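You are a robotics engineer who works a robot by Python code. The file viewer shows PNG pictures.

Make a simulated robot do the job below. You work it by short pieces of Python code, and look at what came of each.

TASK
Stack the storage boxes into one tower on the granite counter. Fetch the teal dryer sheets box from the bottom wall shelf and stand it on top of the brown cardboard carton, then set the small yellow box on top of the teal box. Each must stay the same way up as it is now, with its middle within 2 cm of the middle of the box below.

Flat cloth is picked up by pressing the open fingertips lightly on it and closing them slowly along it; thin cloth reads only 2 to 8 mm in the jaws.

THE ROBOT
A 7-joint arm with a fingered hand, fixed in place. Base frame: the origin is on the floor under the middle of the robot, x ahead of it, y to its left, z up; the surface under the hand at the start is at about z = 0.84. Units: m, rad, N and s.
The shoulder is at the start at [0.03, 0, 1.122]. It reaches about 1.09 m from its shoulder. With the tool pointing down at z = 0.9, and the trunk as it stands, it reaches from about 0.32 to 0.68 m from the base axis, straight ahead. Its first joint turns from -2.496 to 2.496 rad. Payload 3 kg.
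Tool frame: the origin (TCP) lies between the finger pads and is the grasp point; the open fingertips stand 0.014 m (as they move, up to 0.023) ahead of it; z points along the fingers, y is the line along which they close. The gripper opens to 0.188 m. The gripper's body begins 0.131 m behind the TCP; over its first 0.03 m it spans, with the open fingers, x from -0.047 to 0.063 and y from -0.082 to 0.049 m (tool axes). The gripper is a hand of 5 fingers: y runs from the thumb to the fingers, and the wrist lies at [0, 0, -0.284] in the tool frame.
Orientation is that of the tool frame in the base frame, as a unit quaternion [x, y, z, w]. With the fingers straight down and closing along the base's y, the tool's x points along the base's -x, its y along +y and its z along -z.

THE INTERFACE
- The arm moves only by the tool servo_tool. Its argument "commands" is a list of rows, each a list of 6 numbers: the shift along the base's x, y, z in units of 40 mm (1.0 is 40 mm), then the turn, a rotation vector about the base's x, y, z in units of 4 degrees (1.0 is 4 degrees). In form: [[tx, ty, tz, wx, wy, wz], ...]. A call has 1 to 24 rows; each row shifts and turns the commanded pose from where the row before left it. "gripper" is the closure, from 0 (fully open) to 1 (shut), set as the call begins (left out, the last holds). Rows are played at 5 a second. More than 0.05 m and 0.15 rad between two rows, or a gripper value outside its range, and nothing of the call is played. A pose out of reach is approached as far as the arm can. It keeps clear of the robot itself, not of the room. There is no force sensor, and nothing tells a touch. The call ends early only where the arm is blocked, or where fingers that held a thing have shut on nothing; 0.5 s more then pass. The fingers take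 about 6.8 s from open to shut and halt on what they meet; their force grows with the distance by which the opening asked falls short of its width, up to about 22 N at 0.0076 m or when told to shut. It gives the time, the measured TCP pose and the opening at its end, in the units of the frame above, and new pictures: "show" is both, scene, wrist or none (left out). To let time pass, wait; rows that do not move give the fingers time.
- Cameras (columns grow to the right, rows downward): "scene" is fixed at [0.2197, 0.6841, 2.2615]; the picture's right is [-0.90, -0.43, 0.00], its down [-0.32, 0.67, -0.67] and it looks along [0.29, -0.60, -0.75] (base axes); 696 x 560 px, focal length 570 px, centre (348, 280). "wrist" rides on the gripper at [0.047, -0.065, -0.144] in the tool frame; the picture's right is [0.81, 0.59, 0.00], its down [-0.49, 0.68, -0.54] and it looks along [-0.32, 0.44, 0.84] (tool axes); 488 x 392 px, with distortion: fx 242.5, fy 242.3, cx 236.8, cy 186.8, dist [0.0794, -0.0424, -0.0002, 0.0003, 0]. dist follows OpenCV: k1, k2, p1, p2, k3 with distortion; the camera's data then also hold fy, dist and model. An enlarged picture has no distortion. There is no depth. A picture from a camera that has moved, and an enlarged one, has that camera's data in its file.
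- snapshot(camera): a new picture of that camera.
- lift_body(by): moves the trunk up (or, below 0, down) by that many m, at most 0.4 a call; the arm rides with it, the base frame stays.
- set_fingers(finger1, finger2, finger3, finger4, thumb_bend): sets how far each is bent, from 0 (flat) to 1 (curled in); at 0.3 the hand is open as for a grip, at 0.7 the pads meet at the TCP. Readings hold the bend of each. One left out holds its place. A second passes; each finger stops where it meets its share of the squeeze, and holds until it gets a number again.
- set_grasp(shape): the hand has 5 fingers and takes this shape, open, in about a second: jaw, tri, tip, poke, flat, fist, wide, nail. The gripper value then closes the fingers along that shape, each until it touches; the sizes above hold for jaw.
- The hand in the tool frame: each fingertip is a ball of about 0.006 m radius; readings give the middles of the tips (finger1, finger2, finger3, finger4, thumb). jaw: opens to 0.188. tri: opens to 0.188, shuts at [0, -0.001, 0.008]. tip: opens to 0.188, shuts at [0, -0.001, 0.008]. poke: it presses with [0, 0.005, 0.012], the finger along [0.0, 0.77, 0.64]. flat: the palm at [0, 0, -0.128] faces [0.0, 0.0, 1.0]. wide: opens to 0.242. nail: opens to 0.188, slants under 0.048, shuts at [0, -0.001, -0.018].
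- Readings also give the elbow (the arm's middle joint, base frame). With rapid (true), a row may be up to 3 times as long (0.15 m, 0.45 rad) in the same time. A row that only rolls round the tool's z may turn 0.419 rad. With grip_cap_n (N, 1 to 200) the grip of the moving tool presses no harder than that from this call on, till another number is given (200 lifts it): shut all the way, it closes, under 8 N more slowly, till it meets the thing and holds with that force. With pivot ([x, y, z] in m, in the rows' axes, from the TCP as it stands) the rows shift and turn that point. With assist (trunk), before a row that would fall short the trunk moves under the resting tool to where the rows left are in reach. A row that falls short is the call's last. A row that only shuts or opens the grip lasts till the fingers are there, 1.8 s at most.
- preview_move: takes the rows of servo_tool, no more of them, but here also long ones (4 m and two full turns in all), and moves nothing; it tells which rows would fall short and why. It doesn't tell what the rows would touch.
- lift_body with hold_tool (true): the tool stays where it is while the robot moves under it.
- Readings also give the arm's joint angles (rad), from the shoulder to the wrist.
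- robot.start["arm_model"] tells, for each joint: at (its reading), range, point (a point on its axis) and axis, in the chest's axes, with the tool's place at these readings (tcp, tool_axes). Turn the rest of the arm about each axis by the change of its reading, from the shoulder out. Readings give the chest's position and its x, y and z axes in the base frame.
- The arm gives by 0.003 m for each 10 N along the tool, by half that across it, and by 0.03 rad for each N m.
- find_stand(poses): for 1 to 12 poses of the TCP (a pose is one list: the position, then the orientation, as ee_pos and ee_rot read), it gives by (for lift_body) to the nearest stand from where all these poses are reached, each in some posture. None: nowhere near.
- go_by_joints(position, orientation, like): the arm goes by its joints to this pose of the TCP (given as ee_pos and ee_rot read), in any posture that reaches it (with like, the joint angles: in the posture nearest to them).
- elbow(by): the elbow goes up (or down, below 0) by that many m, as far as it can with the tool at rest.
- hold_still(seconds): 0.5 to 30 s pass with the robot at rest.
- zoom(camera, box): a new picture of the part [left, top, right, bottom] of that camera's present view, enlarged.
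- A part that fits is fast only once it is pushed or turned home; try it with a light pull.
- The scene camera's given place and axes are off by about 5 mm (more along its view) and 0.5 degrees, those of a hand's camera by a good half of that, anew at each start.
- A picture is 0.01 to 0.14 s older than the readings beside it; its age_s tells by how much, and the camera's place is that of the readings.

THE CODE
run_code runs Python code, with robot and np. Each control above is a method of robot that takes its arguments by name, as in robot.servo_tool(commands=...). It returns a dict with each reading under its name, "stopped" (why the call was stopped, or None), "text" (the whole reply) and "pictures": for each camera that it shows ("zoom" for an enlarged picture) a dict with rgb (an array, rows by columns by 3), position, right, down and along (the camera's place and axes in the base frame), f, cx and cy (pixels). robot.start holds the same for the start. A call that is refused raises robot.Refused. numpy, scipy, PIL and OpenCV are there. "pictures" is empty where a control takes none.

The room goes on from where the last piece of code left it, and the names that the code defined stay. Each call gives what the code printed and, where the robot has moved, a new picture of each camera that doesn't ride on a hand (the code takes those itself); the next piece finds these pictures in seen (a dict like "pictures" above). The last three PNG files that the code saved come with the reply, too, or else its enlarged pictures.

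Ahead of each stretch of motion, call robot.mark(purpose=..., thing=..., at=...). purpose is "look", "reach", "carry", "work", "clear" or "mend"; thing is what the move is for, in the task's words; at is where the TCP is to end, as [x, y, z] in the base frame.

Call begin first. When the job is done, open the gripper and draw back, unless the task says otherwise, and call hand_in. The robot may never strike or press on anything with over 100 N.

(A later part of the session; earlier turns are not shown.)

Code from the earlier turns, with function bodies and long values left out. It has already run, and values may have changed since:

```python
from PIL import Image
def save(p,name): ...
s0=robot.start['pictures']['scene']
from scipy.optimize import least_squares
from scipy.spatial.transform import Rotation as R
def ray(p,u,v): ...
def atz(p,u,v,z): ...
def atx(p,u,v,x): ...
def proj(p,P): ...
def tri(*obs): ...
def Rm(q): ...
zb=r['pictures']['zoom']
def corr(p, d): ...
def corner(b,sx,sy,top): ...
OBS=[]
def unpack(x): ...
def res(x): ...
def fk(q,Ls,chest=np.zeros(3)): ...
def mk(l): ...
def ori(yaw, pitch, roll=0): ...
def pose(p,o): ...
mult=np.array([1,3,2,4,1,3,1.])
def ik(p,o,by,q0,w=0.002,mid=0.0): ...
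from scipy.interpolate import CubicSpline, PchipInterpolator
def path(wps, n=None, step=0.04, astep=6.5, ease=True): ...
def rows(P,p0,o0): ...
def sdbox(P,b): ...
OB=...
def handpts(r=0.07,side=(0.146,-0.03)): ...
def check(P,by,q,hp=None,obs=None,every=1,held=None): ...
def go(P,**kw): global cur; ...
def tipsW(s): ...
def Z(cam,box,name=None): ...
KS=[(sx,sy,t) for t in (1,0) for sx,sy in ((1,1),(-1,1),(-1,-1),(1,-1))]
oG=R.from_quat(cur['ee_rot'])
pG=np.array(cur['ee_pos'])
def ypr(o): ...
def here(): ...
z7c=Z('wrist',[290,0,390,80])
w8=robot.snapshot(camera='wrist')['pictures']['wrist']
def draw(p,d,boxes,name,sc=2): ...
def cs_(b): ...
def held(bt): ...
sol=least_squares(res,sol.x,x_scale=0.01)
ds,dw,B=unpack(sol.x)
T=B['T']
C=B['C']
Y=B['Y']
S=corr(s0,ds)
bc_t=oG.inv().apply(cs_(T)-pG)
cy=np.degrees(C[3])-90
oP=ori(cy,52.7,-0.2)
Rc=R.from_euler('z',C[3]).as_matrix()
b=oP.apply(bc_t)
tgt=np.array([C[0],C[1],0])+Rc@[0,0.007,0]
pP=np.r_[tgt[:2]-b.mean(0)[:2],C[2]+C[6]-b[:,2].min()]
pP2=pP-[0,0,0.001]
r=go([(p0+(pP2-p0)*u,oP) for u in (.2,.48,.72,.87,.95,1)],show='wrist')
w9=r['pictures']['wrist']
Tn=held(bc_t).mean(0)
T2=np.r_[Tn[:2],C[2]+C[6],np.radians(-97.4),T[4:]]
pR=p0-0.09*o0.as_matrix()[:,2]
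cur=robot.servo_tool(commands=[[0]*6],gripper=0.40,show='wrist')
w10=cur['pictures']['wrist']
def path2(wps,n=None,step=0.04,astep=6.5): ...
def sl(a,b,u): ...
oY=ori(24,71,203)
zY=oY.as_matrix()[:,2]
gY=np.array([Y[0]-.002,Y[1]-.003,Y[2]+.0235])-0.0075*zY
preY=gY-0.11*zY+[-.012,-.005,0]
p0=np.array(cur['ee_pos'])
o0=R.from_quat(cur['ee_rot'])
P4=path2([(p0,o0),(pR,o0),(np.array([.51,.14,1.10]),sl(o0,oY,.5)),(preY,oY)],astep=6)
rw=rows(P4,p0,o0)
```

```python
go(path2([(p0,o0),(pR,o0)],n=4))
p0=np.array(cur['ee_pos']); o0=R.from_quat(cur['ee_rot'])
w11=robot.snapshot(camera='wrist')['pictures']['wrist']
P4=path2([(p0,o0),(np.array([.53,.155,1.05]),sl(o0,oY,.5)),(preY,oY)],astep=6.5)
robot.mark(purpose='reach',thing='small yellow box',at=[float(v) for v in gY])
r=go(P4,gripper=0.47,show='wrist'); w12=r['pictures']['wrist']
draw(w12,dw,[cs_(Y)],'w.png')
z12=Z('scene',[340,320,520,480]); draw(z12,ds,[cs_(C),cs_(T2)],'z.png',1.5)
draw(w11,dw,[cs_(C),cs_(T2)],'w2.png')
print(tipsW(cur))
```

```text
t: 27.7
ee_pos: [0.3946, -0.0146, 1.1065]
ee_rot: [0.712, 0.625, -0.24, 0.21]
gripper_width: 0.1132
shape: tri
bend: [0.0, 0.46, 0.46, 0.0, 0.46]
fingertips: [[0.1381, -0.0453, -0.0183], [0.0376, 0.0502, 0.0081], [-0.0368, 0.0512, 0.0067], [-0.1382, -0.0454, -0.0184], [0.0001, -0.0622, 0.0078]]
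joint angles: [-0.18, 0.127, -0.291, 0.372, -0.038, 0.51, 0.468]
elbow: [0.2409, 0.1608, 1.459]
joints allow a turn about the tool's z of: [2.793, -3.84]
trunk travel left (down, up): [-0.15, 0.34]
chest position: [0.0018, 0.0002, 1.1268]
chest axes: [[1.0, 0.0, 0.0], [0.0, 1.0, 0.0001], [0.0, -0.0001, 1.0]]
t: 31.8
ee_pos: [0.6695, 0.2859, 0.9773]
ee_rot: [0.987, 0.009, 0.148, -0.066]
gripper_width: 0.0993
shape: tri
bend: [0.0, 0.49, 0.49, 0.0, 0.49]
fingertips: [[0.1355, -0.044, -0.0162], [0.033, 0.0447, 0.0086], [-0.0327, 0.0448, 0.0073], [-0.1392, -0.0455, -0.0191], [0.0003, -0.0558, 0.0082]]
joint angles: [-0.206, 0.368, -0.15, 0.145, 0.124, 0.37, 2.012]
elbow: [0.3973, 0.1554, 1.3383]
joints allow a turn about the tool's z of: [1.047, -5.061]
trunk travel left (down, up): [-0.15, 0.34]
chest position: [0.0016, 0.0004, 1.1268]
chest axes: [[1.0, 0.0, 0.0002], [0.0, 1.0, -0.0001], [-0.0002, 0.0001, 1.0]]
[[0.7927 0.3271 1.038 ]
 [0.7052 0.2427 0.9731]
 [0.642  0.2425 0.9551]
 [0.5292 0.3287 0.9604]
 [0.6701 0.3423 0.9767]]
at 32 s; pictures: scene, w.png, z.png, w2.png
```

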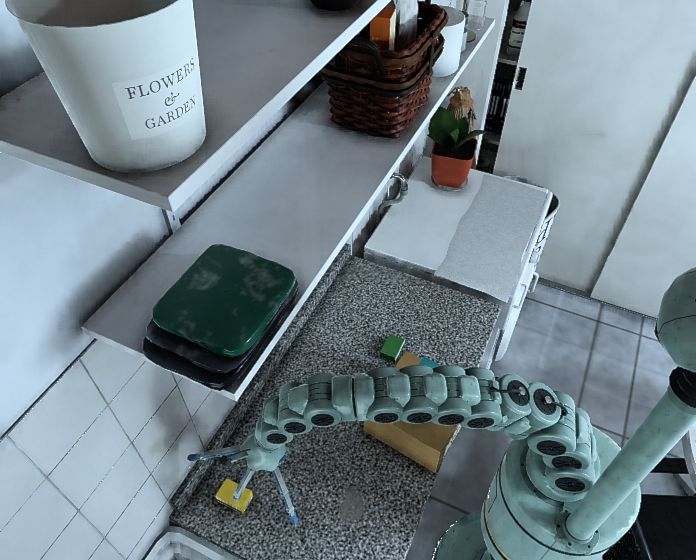

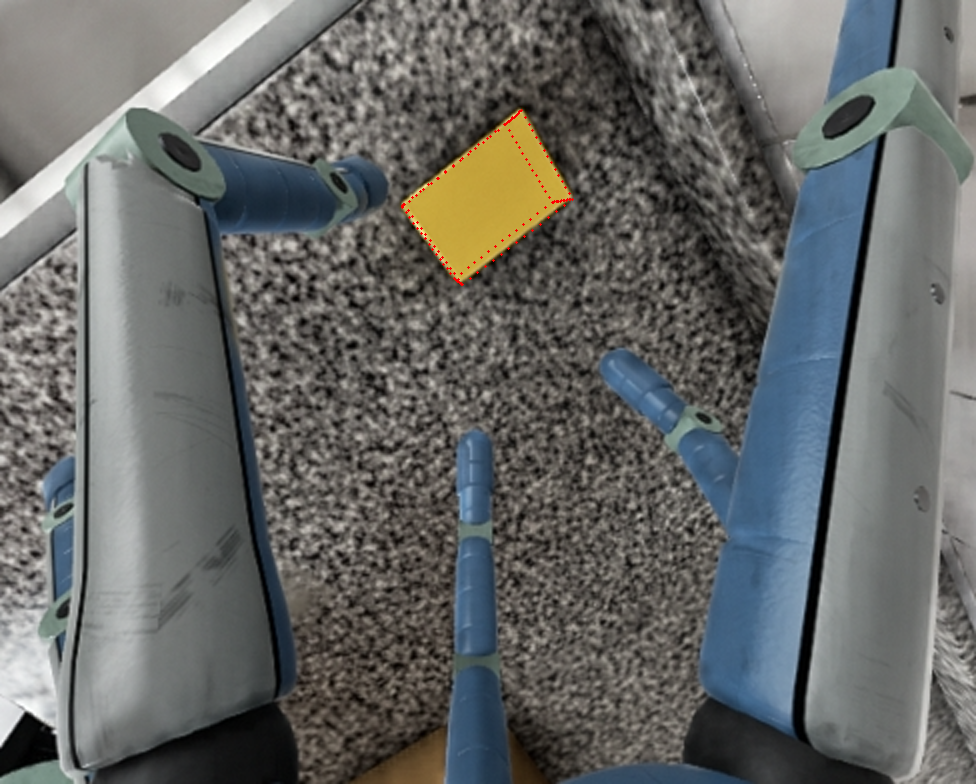

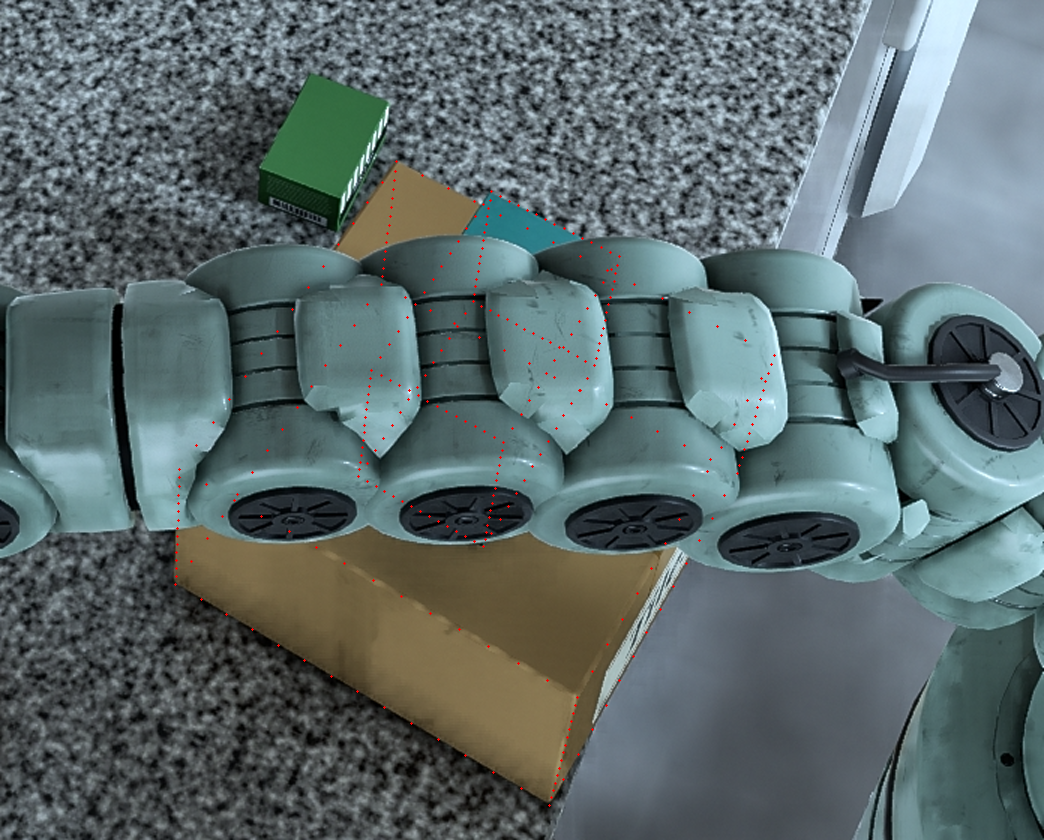

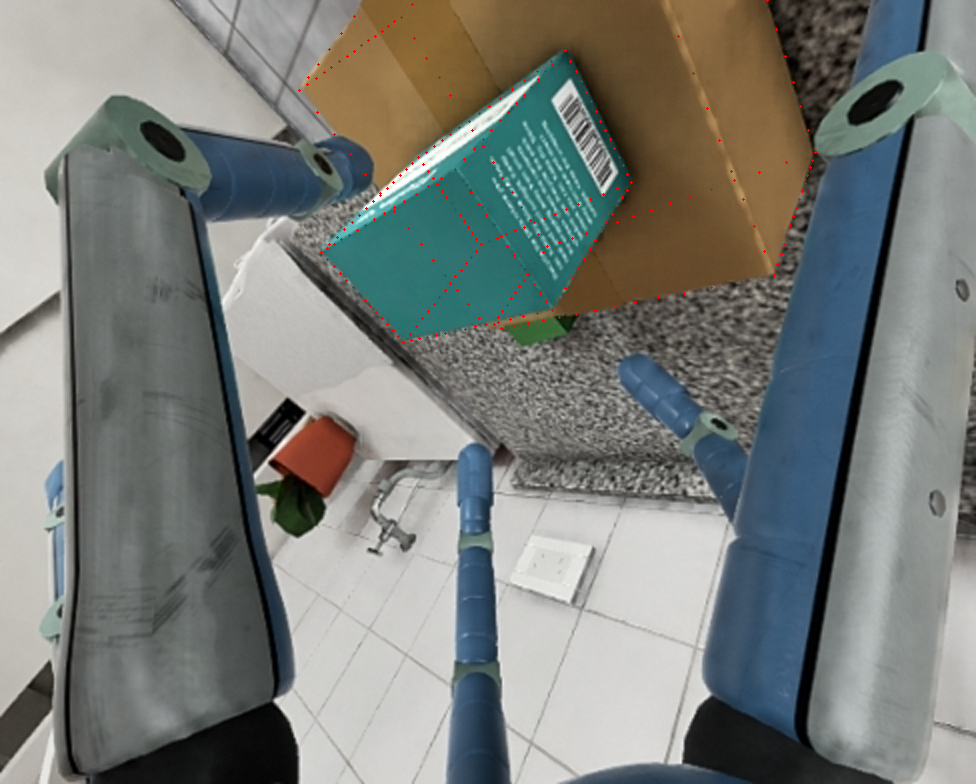

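```python
cur=robot.set_fingers(finger1=0.47,finger4=0.48,finger2=0.52,finger3=0.52,thumb_bend=0.52); print(cur['text'])
for pit in (71,72,73):
    o=ori(24,pit,203); z=o.as_matrix()[:,2]; g=np.array([Y[0]-.002,Y[1]-.003,Y[2]+.0235])-0.0075*z
    print(pit,o.apply(cur['fingertips'])+g-Y[:3]); 
    P=path2([(np.array(cur['ee_pos']),R.from_quat(cur['ee_rot'])),(g+[-.005,-.002,.04],o),(g,o)],n=8)
    print(robot.preview_move(commands=rows(P,np.array(cur['ee_pos']),R.from_quat(cur['ee_rot'])))['text'])
    q,e,m=ik(g,o,-.0806,np.array(cur['joint angles']),1e-4); print(np.degrees(q*mult).round(),e)
```

```text
t: 33.0
ee_pos: [0.6695, 0.2856, 0.9774]
ee_rot: [0.986, 0.011, 0.15, -0.067]
gripper_width: 0.0947
shape: fingers
bend: [0.2, 0.52, 0.52, 0.26, 0.52]
fingertips: [[0.1089, -0.0345, 0.0043], [0.029, 0.0391, 0.0087], [-0.029, 0.0388, 0.007], [-0.1007, -0.0327, 0.0055], [0.0007, -0.0492, 0.0078]]
joint angles: [-0.206, 0.368, -0.15, 0.147, 0.124, 0.368, 2.011]
elbow: [0.3973, 0.1554, 1.3383]
trunk travel left (down, up): [-0.15, 0.34]
chest position: [0.0018, 0.0003, 1.1268]
chest axes: [[1.0, 0.0, 0.0], [0.0, 1.0, 0.0], [0.0, 0.0, 1.0]]
71 [[ 0.0997  0.0305  0.0636]
 [ 0.0275 -0.0417  0.0261]
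 [-0.0284 -0.0414  0.0103]
 [-0.0999  0.0294 -0.0006]
 [-0.0031  0.0458  0.0297]]
every row is in reach
fingertips at the last pose, as now bent (base frame): [[0.816, 0.341, 0.903], [0.743, 0.269, 0.866], [0.687, 0.269, 0.85], [0.616, 0.341, 0.838], [0.712, 0.356, 0.869]]
[-19.  88.  -7.   5.  -0.  68. 115.] 4.412728354291674e-07
72 [[ 0.1003  0.0307  0.0617]
 [ 0.0275 -0.0417  0.0259]
 [-0.0286 -0.0415  0.011 ]
 [-0.1002  0.0293  0.0007]
 [-0.003   0.0458  0.0294]]
every row is in reach
fingertips at the last pose, as now bent (base frame): [[0.816, 0.341, 0.902], [0.743, 0.269, 0.866], [0.687, 0.269, 0.85], [0.616, 0.34, 0.839], [0.712, 0.356, 0.868]]
[-21.  91.  -5.  -4.  -1.  74. 115.] 5.034723305199248e-07
73 [[ 0.1009  0.031   0.0598]
 [ 0.0275 -0.0416  0.0257]
 [-0.0288 -0.0416  0.0117]
 [-0.1006  0.0291  0.002 ]
 [-0.0029  0.0459  0.029 ]]
every row is in reach
fingertips at the last pose, as now bent (base frame): [[0.817, 0.342, 0.9], [0.743, 0.269, 0.866], [0.687, 0.269, 0.851], [0.615, 0.34, 0.841], [0.712, 0.356, 0.868]]
[-24.  99.  -0. -21.  -0.  85. 113.] 0.0006253195246948147
at 33 s; pictures: scene
```

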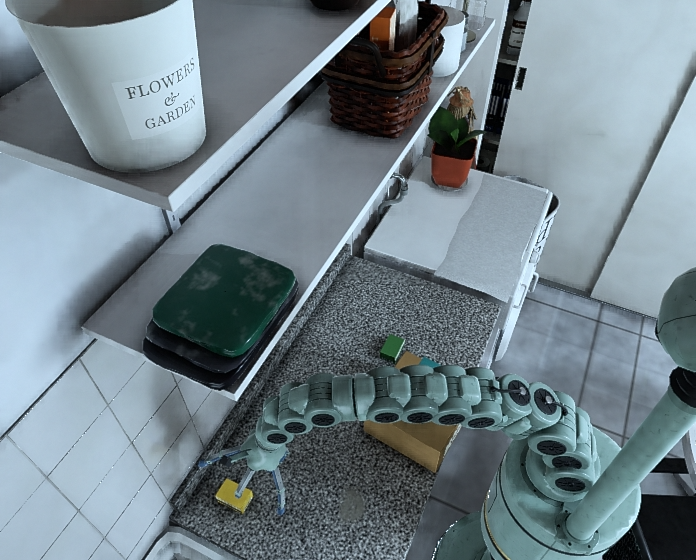

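```python
r=robot.snapshot(camera='wrist'); print(r['text'],list(r.keys())); w13=r['pictures']['wrist']; draw(w13,dw,[cs_(Y)],'w.png')
z13=Z('scene',[180,420,320,532],'z.png')
```

```text
taken ['stopped', 'text', 'taken', 'pictures']
at 33 s; pictures: w.png, z.png
```

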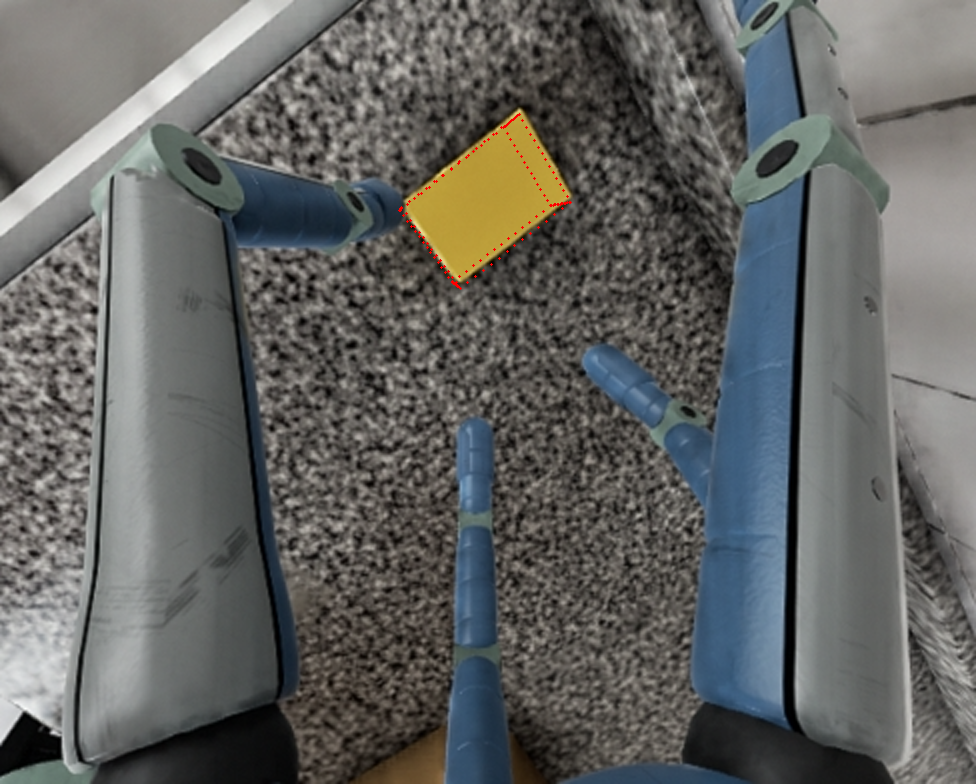

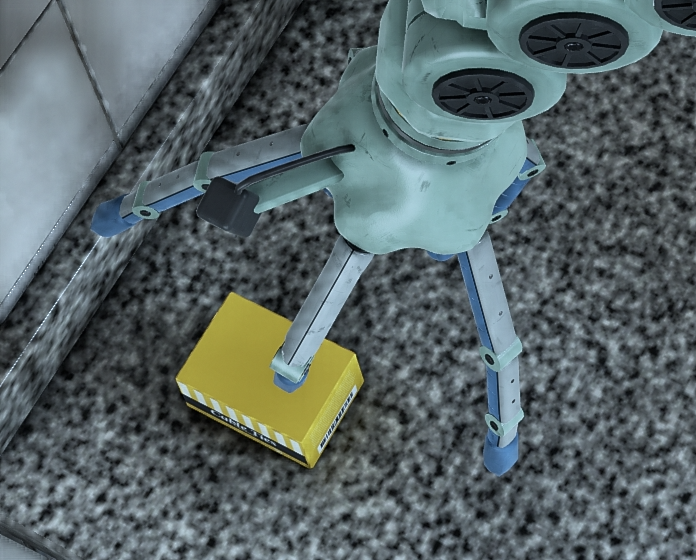

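```python
gY=np.array([Y[0]-.002,Y[1]-.003,Y[2]+.0225])-0.0075*zY
def now(): return (np.array(cur['ee_pos']),R.from_quat(cur['ee_rot']))
r=go(path2([now(),(gY+[-.006,-.002,.04],oY)],n=5),show='wrist'); w14=r['pictures']['wrist']; draw(w14,dw,[cs_(Y)],'w.png')
print(tipsW(cur)-Y[:3])
```

```text
t: 34.5
ee_pos: [0.705, 0.3048, 0.9095]
ee_rot: [0.987, 0.006, 0.149, -0.066]
gripper_width: 0.083
shape: fingers
bend: [0.29, 0.52, 0.52, 0.4, 0.51]
fingertips: [[0.0971, -0.0311, 0.0084], [0.029, 0.0391, 0.0087], [-0.029, 0.0388, 0.007], [-0.0729, -0.0238, 0.0107], [-0.0001, -0.0466, 0.0069]]
joint angles: [-0.229, 0.483, -0.134, 0.03, 0.005, 0.414, 2.059]
elbow: [0.434, 0.1684, 1.2465]
joints allow a turn about the tool's z of: [1.047, -5.061]
trunk travel left (down, up): [-0.15, 0.34]
chest position: [0.0018, 0.0004, 1.1268]
chest axes: [[1.0, 0.0, 0.0], [0.0, 1.0, -0.0001], [0.0, 0.0001, 1.0]]
[[ 0.082   0.0258  0.0934]
 [ 0.0192 -0.0432  0.064 ]
 [-0.0367 -0.0427  0.0486]
 [-0.0795  0.0202  0.0402]
 [-0.0118  0.0417  0.0682]]
at 34 s; pictures: scene, w.png
```

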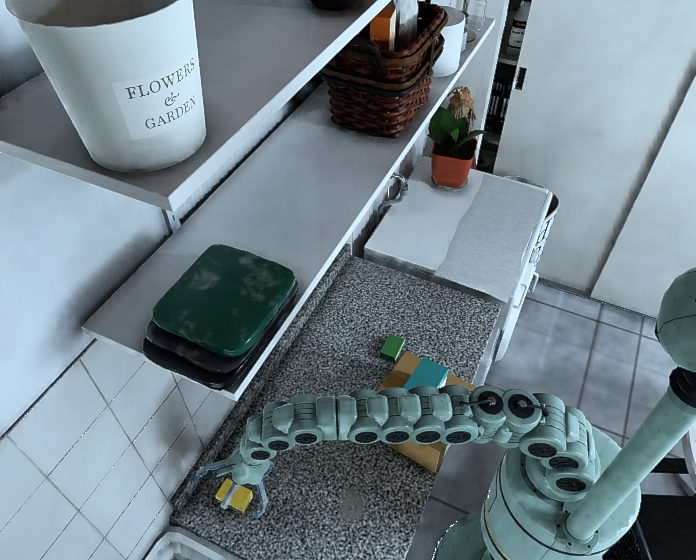

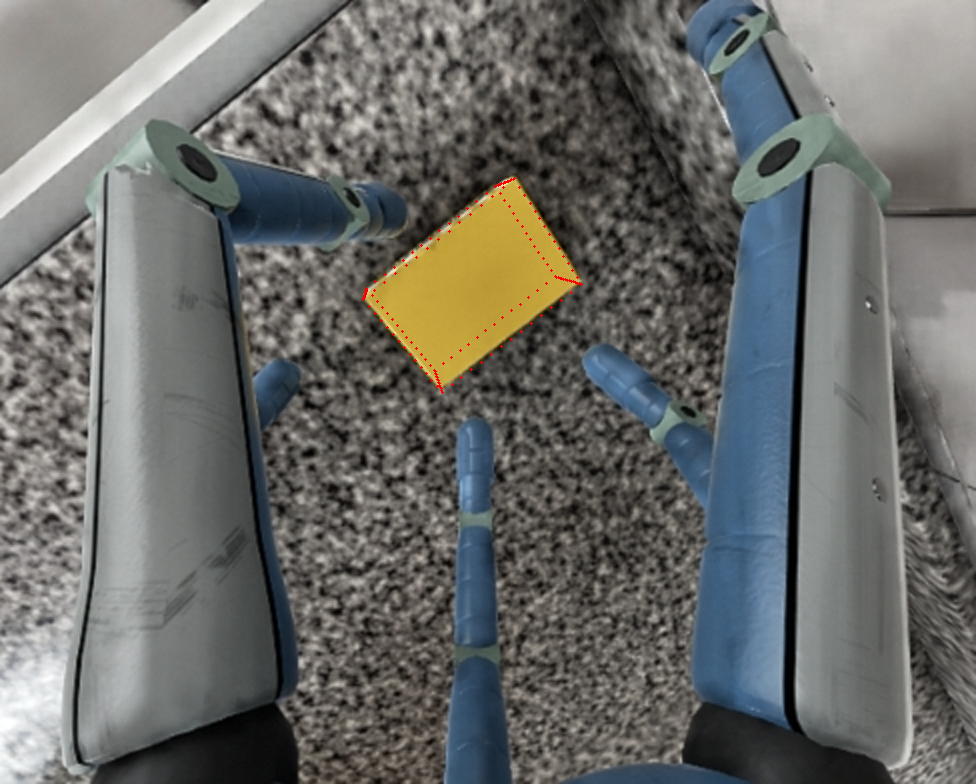

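```python
cur=robot.set_fingers(finger1=0.42,finger4=0.49); print(cur['text'])
print(oY.apply(cur['fingertips'])+gY-Y[:3])
```

```text
t: 35.8
ee_pos: [0.7049, 0.3046, 0.9094]
ee_rot: [0.986, 0.006, 0.15, -0.067]
gripper_width: 0.0744
shape: fingers
bend: [0.34, 0.52, 0.52, 0.49, 0.52]
fingertips: [[0.0873, -0.0278, 0.0077], [0.029, 0.0391, 0.0087], [-0.029, 0.0388, 0.007], [-0.0531, -0.0166, 0.0075], [0.0001, -0.0483, 0.0081]]
joint angles: [-0.227, 0.482, -0.134, 0.033, 0.007, 0.41, 2.059]
elbow: [0.4346, 0.1665, 1.247]
trunk travel left (down, up): [-0.15, 0.34]
chest position: [0.0018, 0.0003, 1.1268]
chest axes: [[1.0, 0.0, 0.0], [0.0, 1.0, 0.0], [0.0, 0.0, 1.0]]
[[ 0.0803  0.0243  0.052 ]
 [ 0.0275 -0.0417  0.0251]
 [-0.0284 -0.0414  0.0093]
 [-0.0533  0.0136  0.0087]
 [-0.0035  0.045   0.0281]]
at 36 s; pictures: scene
```

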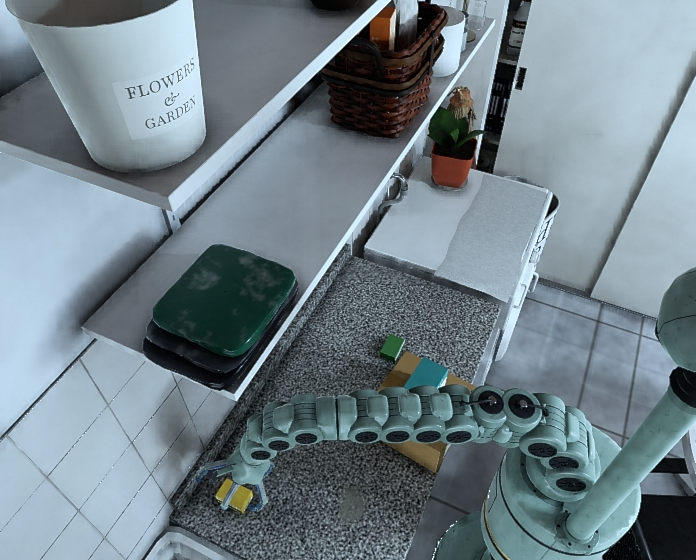

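```python
r=go(path2([now(),(gY+[0,0,0.0005],oY)],n=5),show='wrist'); w15=r['pictures']['wrist']; draw(w15,dw,[cs_(Y)],'w.png')
print(gY,tipsW(cur)-Y[:3]); Z('scene',[180,440,300,536],'z.png');
```

```text
t: 37.2
ee_pos: [0.7146, 0.3082, 0.8713]
ee_rot: [0.986, 0.009, 0.154, -0.065]
gripper_width: 0.0581
shape: fingers
bend: [0.42, 0.52, 0.52, 0.49, 0.52]
fingertips: [[0.068, -0.0221, 0.0074], [0.029, 0.0391, 0.0087], [-0.029, 0.0388, 0.007], [-0.0531, -0.0166, 0.0075], [0.0001, -0.0483, 0.0081]]
joint angles: [-0.243, 0.522, -0.124, 0.005, -0.028, 0.407, 2.051]
elbow: [0.4389, 0.1692, 1.2097]
joints allow a turn about the tool's z of: [1.047, -5.061]
trunk travel left (down, up): [-0.15, 0.34]
chest position: [0.0018, 0.0003, 1.1268]
chest axes: [[1.0, 0.0, 0.0], [0.0, 1.0, 0.0], [0.0, 0.0, 1.0]]
[0.713  0.3062 0.8703] [[ 0.0635  0.0207  0.0471]
 [ 0.0291 -0.0397  0.0263]
 [-0.0267 -0.0395  0.0102]
 [-0.0516  0.0155  0.0094]
 [-0.0019  0.0469  0.029 ]]
at 37 s; pictures: scene, w.png, z.png
```

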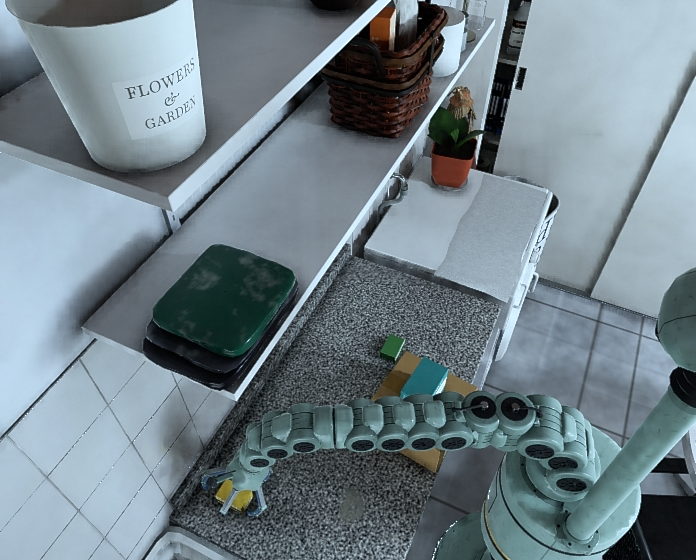

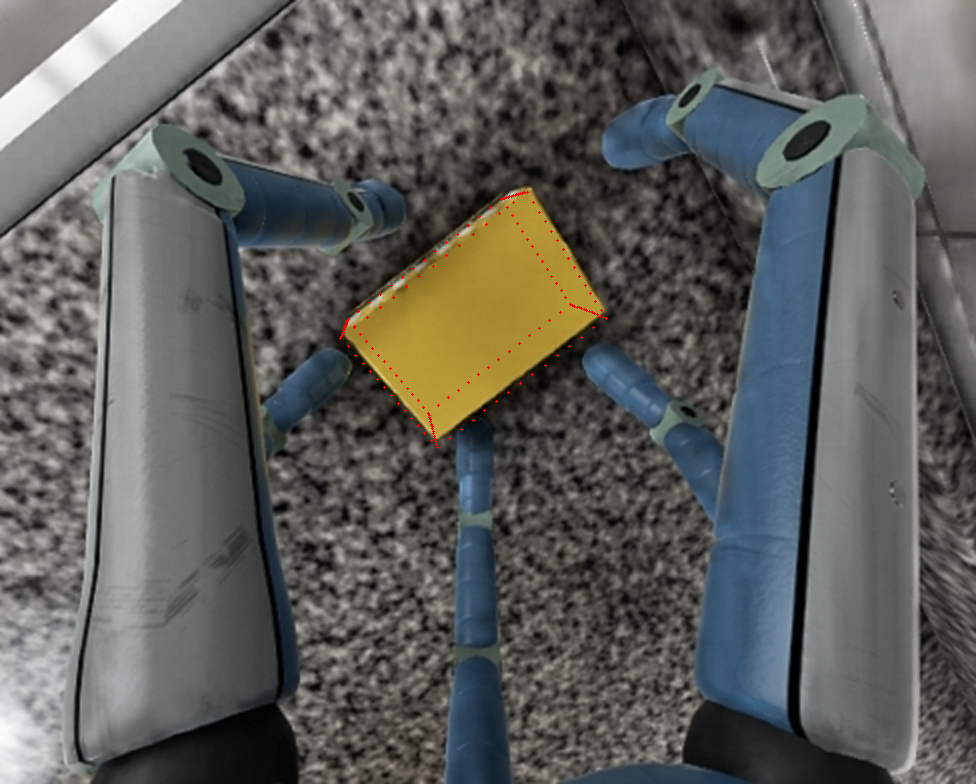

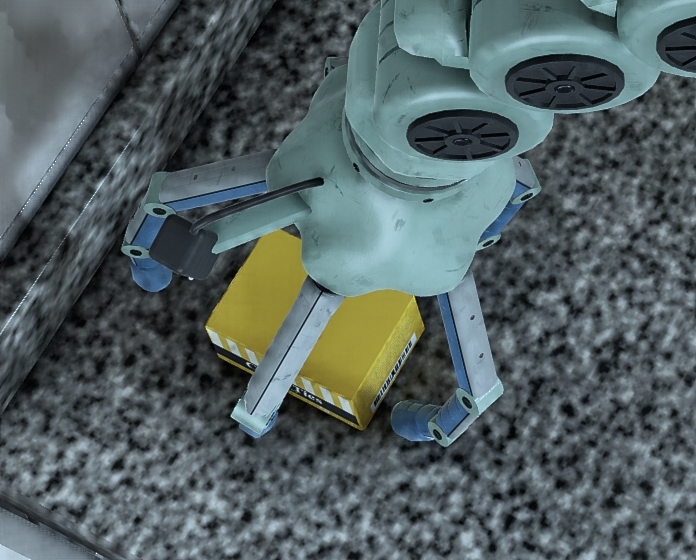

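```python
cur=robot.set_fingers(finger2=0.7,finger3=0.7,thumb_bend=0.7); print(cur['text']); print(tipsW(cur)-Y[:3])
w16=robot.snapshot(camera='wrist')['pictures']['wrist']; draw(w16,dw,[cs_(Y)],'w.png'); Z('scene',[180,440,300,536],'z.png');
```

```text
t: 38.5
ee_pos: [0.7136, 0.307, 0.8718]
ee_rot: [0.986, 0.008, 0.154, -0.065]
gripper_width: 0.0538
shape: fingers
bend: [0.42, 0.57, 0.57, 0.49, 0.64]
fingertips: [[0.068, -0.0221, 0.0074], [0.0213, 0.0286, 0.012], [-0.021, 0.0287, 0.0123], [-0.0531, -0.0166, 0.0075], [0.0001, -0.0303, 0.0123]]
joint angles: [-0.243, 0.52, -0.126, 0.007, -0.028, 0.405, 2.053]
elbow: [0.4409, 0.1723, 1.2073]
trunk travel left (down, up): [-0.15, 0.34]
chest position: [0.0017, 0.0003, 1.1269]
chest axes: [[1.0, 0.0, 0.0001], [0.0, 1.0, 0.0], [-0.0001, 0.0, 1.0]]
[[ 0.0626  0.0194  0.0476]
 [ 0.0213 -0.0301  0.0226]
 [-0.0189 -0.03    0.0094]
 [-0.0526  0.0145  0.0099]
 [-0.0009  0.0284  0.0233]]
at 38 s; pictures: scene, w.png, z.png
```

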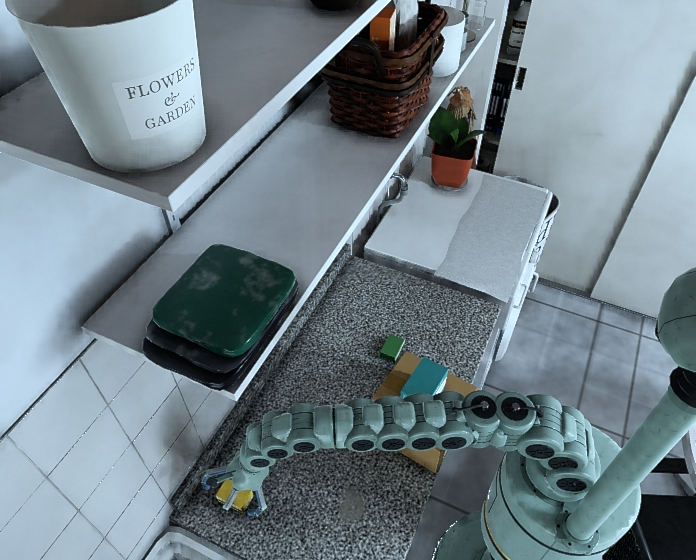

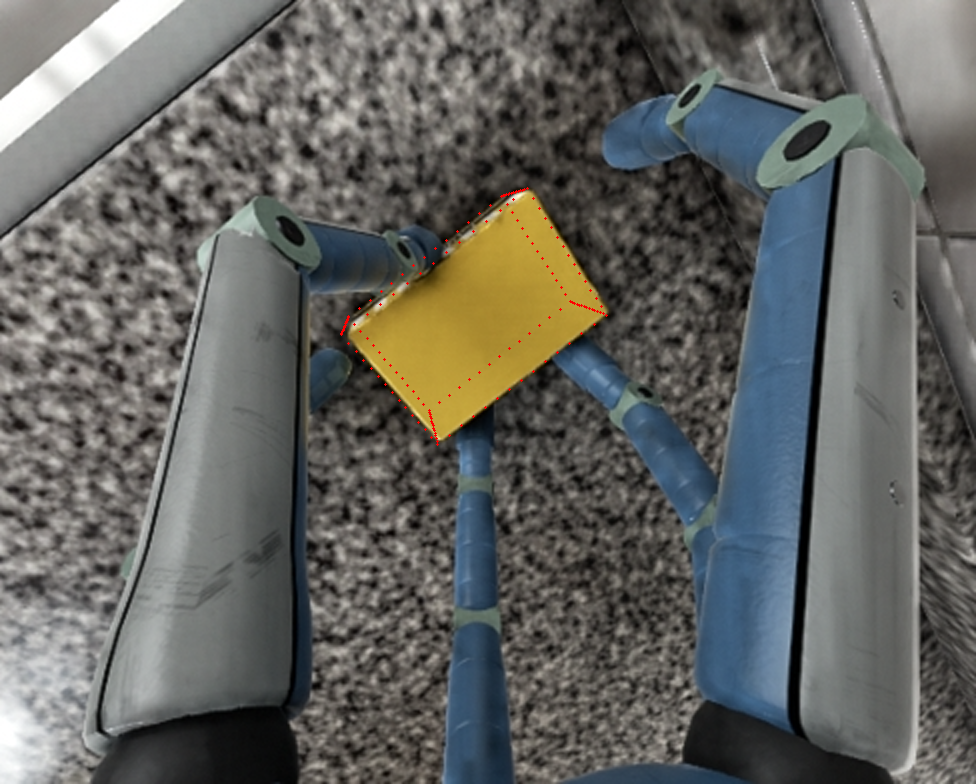

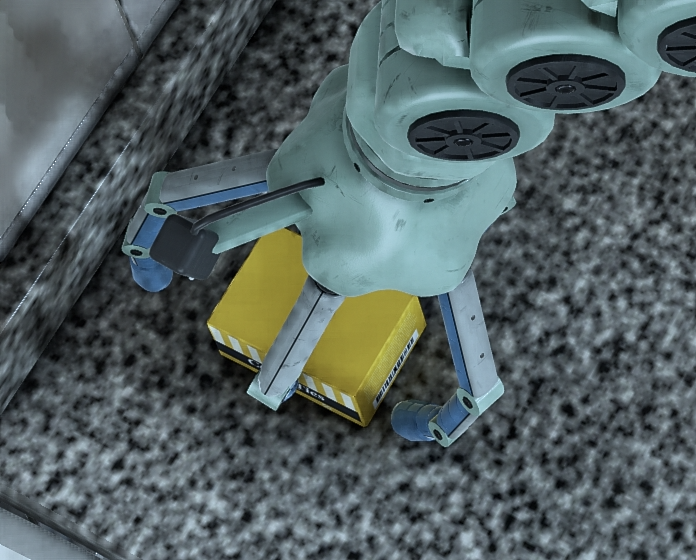

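```python
pYg,oYg=now(); Yg=Y.copy(); Yg[1]-=0.001
yc_t=oYg.inv().apply(cs_(Yg)-pYg)
ztop=T2[2]+T2[6]
hp3=np.vstack([handpts(0.034,(0.07,0.008)),np.c_[yc_t,np.zeros(8)]])
plans={}
for rot in (-97.3,82.7):
    oQ=R.from_euler('z',rot,degrees=True)*oYg; b=oQ.apply(yc_t)
    pQ=np.r_[T2[:2]-b.mean(0)[:2],ztop-b[:,2].min()]
    up=pYg+[-.008,-.003,.04]
    P=path2([(pYg,oYg),(up,oYg)],n=3)+path2([(up,oYg),(np.array([.63,.225,1.04]),sl(oYg,oQ,.28)),(np.array([.50,.05,1.135]),sl(oYg,oQ,.68)),(pQ+[0,0,.035],oQ)])
    plans[rot]=(P,pQ,oQ); print(rot,pQ)
    check(P+[(pQ,oQ)],-.0806,np.array(cur['joint angles']),hp3,obs=['shelf','carton','teal','wall','splash'],every=2)
    print(robot.preview_move(commands=rows(P+[(pQ,oQ)],pYg,oYg))['text'])
```

```text
-97.3 [ 0.3778 -0.0806  1.0897]
0 [0.711 0.306 0.885] err 0.0000 m 24 [-13.  87. -16.   4.  -1.  70. 118.] arm wall 0.142 hand splash 0.041
2 [0.706 0.304 0.912] err 0.0000 m 28 [-11.  82. -18.   8.   0.  70. 118.] arm wall 0.147 hand splash 0.047
4 [0.686 0.286 0.953] err 0.0000 m 40 [ -7.  70. -25.  22.   3.  67. 128.] arm wall 0.17 hand splash 0.079
6 [0.651 0.249 1.013] err 0.0000 m 33 [ -4.  55. -30.  39.   8.  66. 139.] arm shelf 0.144 hand wall 0.113
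8 [0.613 0.204 1.058] err 0.0000 m 24 [ -3.  41. -32.  52.  13.  67. 147.] arm shelf 0.125 hand wall 0.153
10 [0.572 0.148 1.1  ] err 0.0000 m 18 [ -1.  29. -33.  63.  16.  69. 153.] arm shelf 0.107 hand carton 0.168
12 [0.529 0.087 1.129] err 0.0000 m 14 [  2.  19. -36.  73.  20.  72. 158.] arm shelf 0.112 hand teal 0.136
14 [0.483 0.03  1.135] err 0.0000 m 11 [  7.  10. -40.  83.  26.  72. 160.] arm shelf 0.134 hand teal 0.072
16 [ 0.435 -0.023  1.133] err 0.0000 m 10 [ 11.   2. -46.  93.  32.  73. 161.] arm shelf 0.158 hand teal 0.044
18 [ 0.388 -0.07   1.127] err 0.0000 m 10 [ 15.  -4. -52. 103.  37.  74. 161.] arm shelf 0.185 hand teal 0.037
20 [ 0.378 -0.081  1.09 ] err 0.0000 m 12 [ 13.  -3. -57. 112.  44.  68. 159.] arm teal 0.188 hand teal 0.0
every row is in reach
fingertips at the last pose, as now bent (base frame): [[0.392, -0.15, 1.105], [0.349, -0.102, 1.08], [0.353, -0.063, 1.067], [0.402, -0.035, 1.067], [0.409, -0.088, 1.081]]
82.7 [ 0.3812 -0.0884  1.0897]
0 [0.711 0.306 0.885] err 0.0000 m 24 [-13.  87. -16.   4.  -1.  70. 118.] arm wall 0.142 hand splash 0.041
2 [0.706 0.304 0.912] err 0.0000 m 28 [-11.  82. -18.   8.   0.  70. 118.] arm wall 0.147 hand splash 0.047
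4 [0.686 0.286 0.952] err 0.0000 m 39 [ -3.  71. -27.  21.   9.  67. 110.] arm wall 0.163 hand splash 0.082
6 [0.652 0.25  1.012] err 0.0000 m 38 [  6.  55. -33.  36.  25.  66.  91.] arm shelf 0.139 hand wall 0.125
8 [0.615 0.207 1.057] err 0.0000 m 39 [ 10.  43. -33.  49.  37.  69.  69.] arm shelf 0.106 hand wall 0.171
10 [0.575 0.152 1.098] err 0.0000 m 41 [ 14.  33. -28.  59.  40.  76.  49.] arm shelf 0.083 hand carton 0.164
12 [0.532 0.092 1.127] err 0.0000 m 33 [ 18.  27. -22.  65.  39.  84.  30.] arm shelf 0.07 hand teal 0.107
14 [0.487 0.034 1.135] err 0.0000 m 28 [ 22.  23. -17.  70.  34.  89.  12.] arm shelf 0.081 hand teal 0.05
16 [ 0.438 -0.024  1.133] err 0.0000 m 24 [ 27.  21. -12.  74.  28.  93.  -5.] arm shelf 0.103 hand teal 0.043
18 [ 0.392 -0.077  1.127] err 0.0000 m 21 [ 31.  20.  -7.  77.  21.  95. -21.] arm shelf 0.127 hand teal 0.036
20 [ 0.381 -0.088  1.09 ] err 0.0000 m 28 [ 32.  21.  -7.  85.  20.  88. -27.] arm shelf 0.15 hand teal 0.0
every row is in reach
fingertips at the last pose, as now bent (base frame): [[0.367, -0.021, 1.105], [0.411, -0.068, 1.08], [0.406, -0.108, 1.067], [0.357, -0.135, 1.067], [0.351, -0.083, 1.081]]
at 38 s; pictures: scene
```

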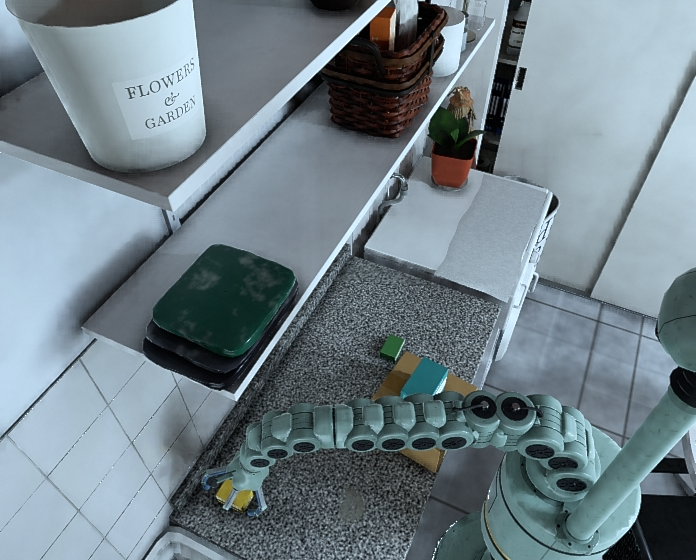

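```python
P,pQ,oQ=plans[82.7]
robot.mark(purpose='carry',thing='small yellow box',at=[float(v) for v in pQ])
r=go(P[:3],show='wrist'); w17=r['pictures']['wrist']; draw(w17,dw,[held(yc_t)],'w.png'); Z('scene',[180,430,310,536],'z.png');
```

```text
t: 39.5
ee_pos: [0.7054, 0.303, 0.9105]
ee_rot: [0.986, 0.008, 0.155, -0.067]
gripper_width: 0.0538
shape: fingers
bend: [0.42, 0.57, 0.57, 0.49, 0.64]
fingertips: [[0.068, -0.0221, 0.0074], [0.0199, 0.0289, 0.0116], [-0.0212, 0.028, 0.0119], [-0.0531, -0.0166, 0.0075], [0.0001, -0.0303, 0.0123]]
joint angles: [-0.234, 0.473, -0.131, 0.045, 0.01, 0.4, 2.053]
elbow: [0.43, 0.1656, 1.2501]
joints allow a turn about the tool's z of: [1.047, -5.061]
trunk travel left (down, up): [-0.15, 0.34]
chest position: [0.002, 0.0004, 1.1268]
chest axes: [[1.0, 0.0, -0.0002], [0.0, 1.0, -0.0001], [0.0002, 0.0001, 1.0]]
at 39 s; pictures: scene, w.png, z.png
```

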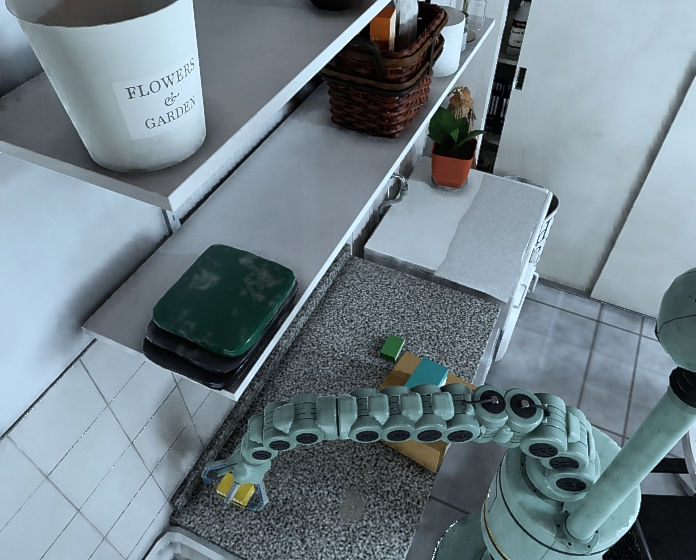

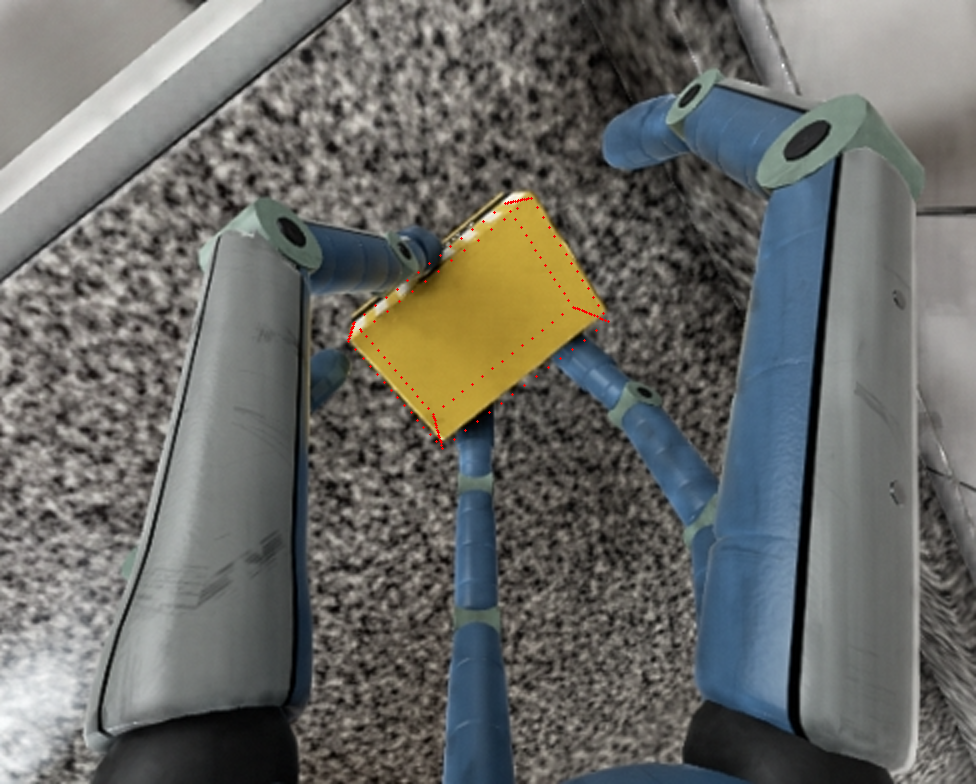

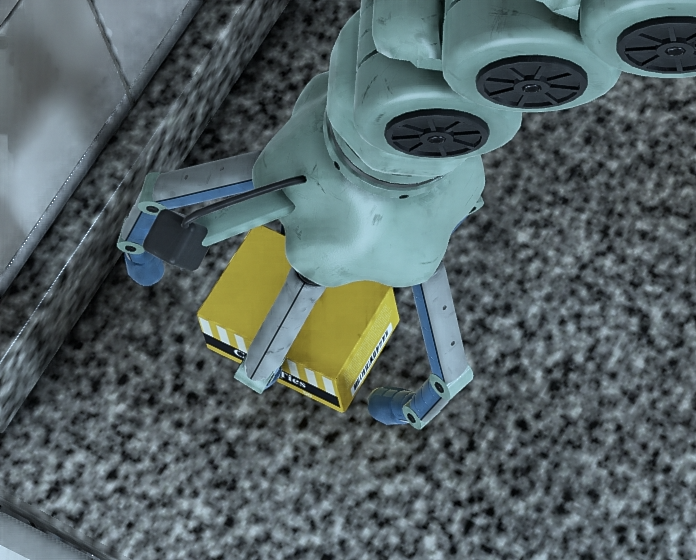

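```python
r=go(P[3:],show='wrist'); w18=r['pictures']['wrist']; draw(w18,dw,[held(yc_t),cs_(T2),cs_(C)],'w.png')
c=proj(S,held(yc_t)).mean(0); z18=Z('scene',[c[0]-58,c[1]-40,c[0]+58,c[1]+53],'z.png')
z18w=Z('wrist',[155,85,325,235]); Image.fromarray(z18w['rgb']).resize((976,784),Image.LANCZOS).save('w2.png')
print(KS); print(proj(corr(z18,ds),held(yc_t))); print(proj(corr(z18w,dw),held(yc_t))*2); print(proj(corr(z18,ds),cs_(T2)))
```

```text
t: 43.3
ee_pos: [0.3823, -0.0876, 1.1236]
ee_rot: [0.733, 0.659, 0.076, -0.148]
gripper_width: 0.0538
shape: fingers
bend: [0.42, 0.57, 0.57, 0.49, 0.64]
fingertips: [[0.068, -0.0221, 0.0074], [0.0199, 0.0289, 0.0116], [-0.0212, 0.028, 0.0119], [-0.0531, -0.0166, 0.0075], [0.0001, -0.0303, 0.0123]]
joint angles: [0.182, 0.106, 0.25, 0.332, -0.188, 0.55, -0.195]
elbow: [0.2212, -0.1479, 1.4912]
joints allow a turn about the tool's z of: [3.665, -2.967]
trunk travel left (down, up): [-0.15, 0.34]
chest position: [0.0017, 0.0004, 1.1268]
chest axes: [[1.0, 0.0, 0.0001], [0.0, 1.0, -0.0001], [-0.0001, 0.0001, 1.0]]
[(1, 1, 1), (-1, 1, 1), (-1, -1, 1), (1, -1, 1), (1, 1, 0), (-1, 1, 0), (-1, -1, 0), (1, -1, 0)]
[[369.762  314.4962]
 [453.8723 182.3675]
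 [343.8035 126.8274]
 [257.4282 255.5109]
 [360.2619 360.1879]
 [443.1425 229.0806]
 [335.1608 173.9385]
 [250.1035 301.6887]]
[[625.2439  52.1444]
 [140.5502 431.4496]
 [390.5991 717.5554]
 [831.1462 378.9393]
 [556.2105  69.6931]
 [155.5258 383.6765]
 [364.9165 628.5329]
 [734.9532 342.9475]]
[[336.2683 171.5286]
 [199.4546 375.8488]
 [350.5156 457.503 ]
 [482.7119 245.774 ]
 [315.2117 297.2647]
 [184.2783 497.0976]
 [327.3883 576.7291]
 [454.1822 370.0126]]
at 43 s; pictures: scene, w.png, z.png, w2.png
```

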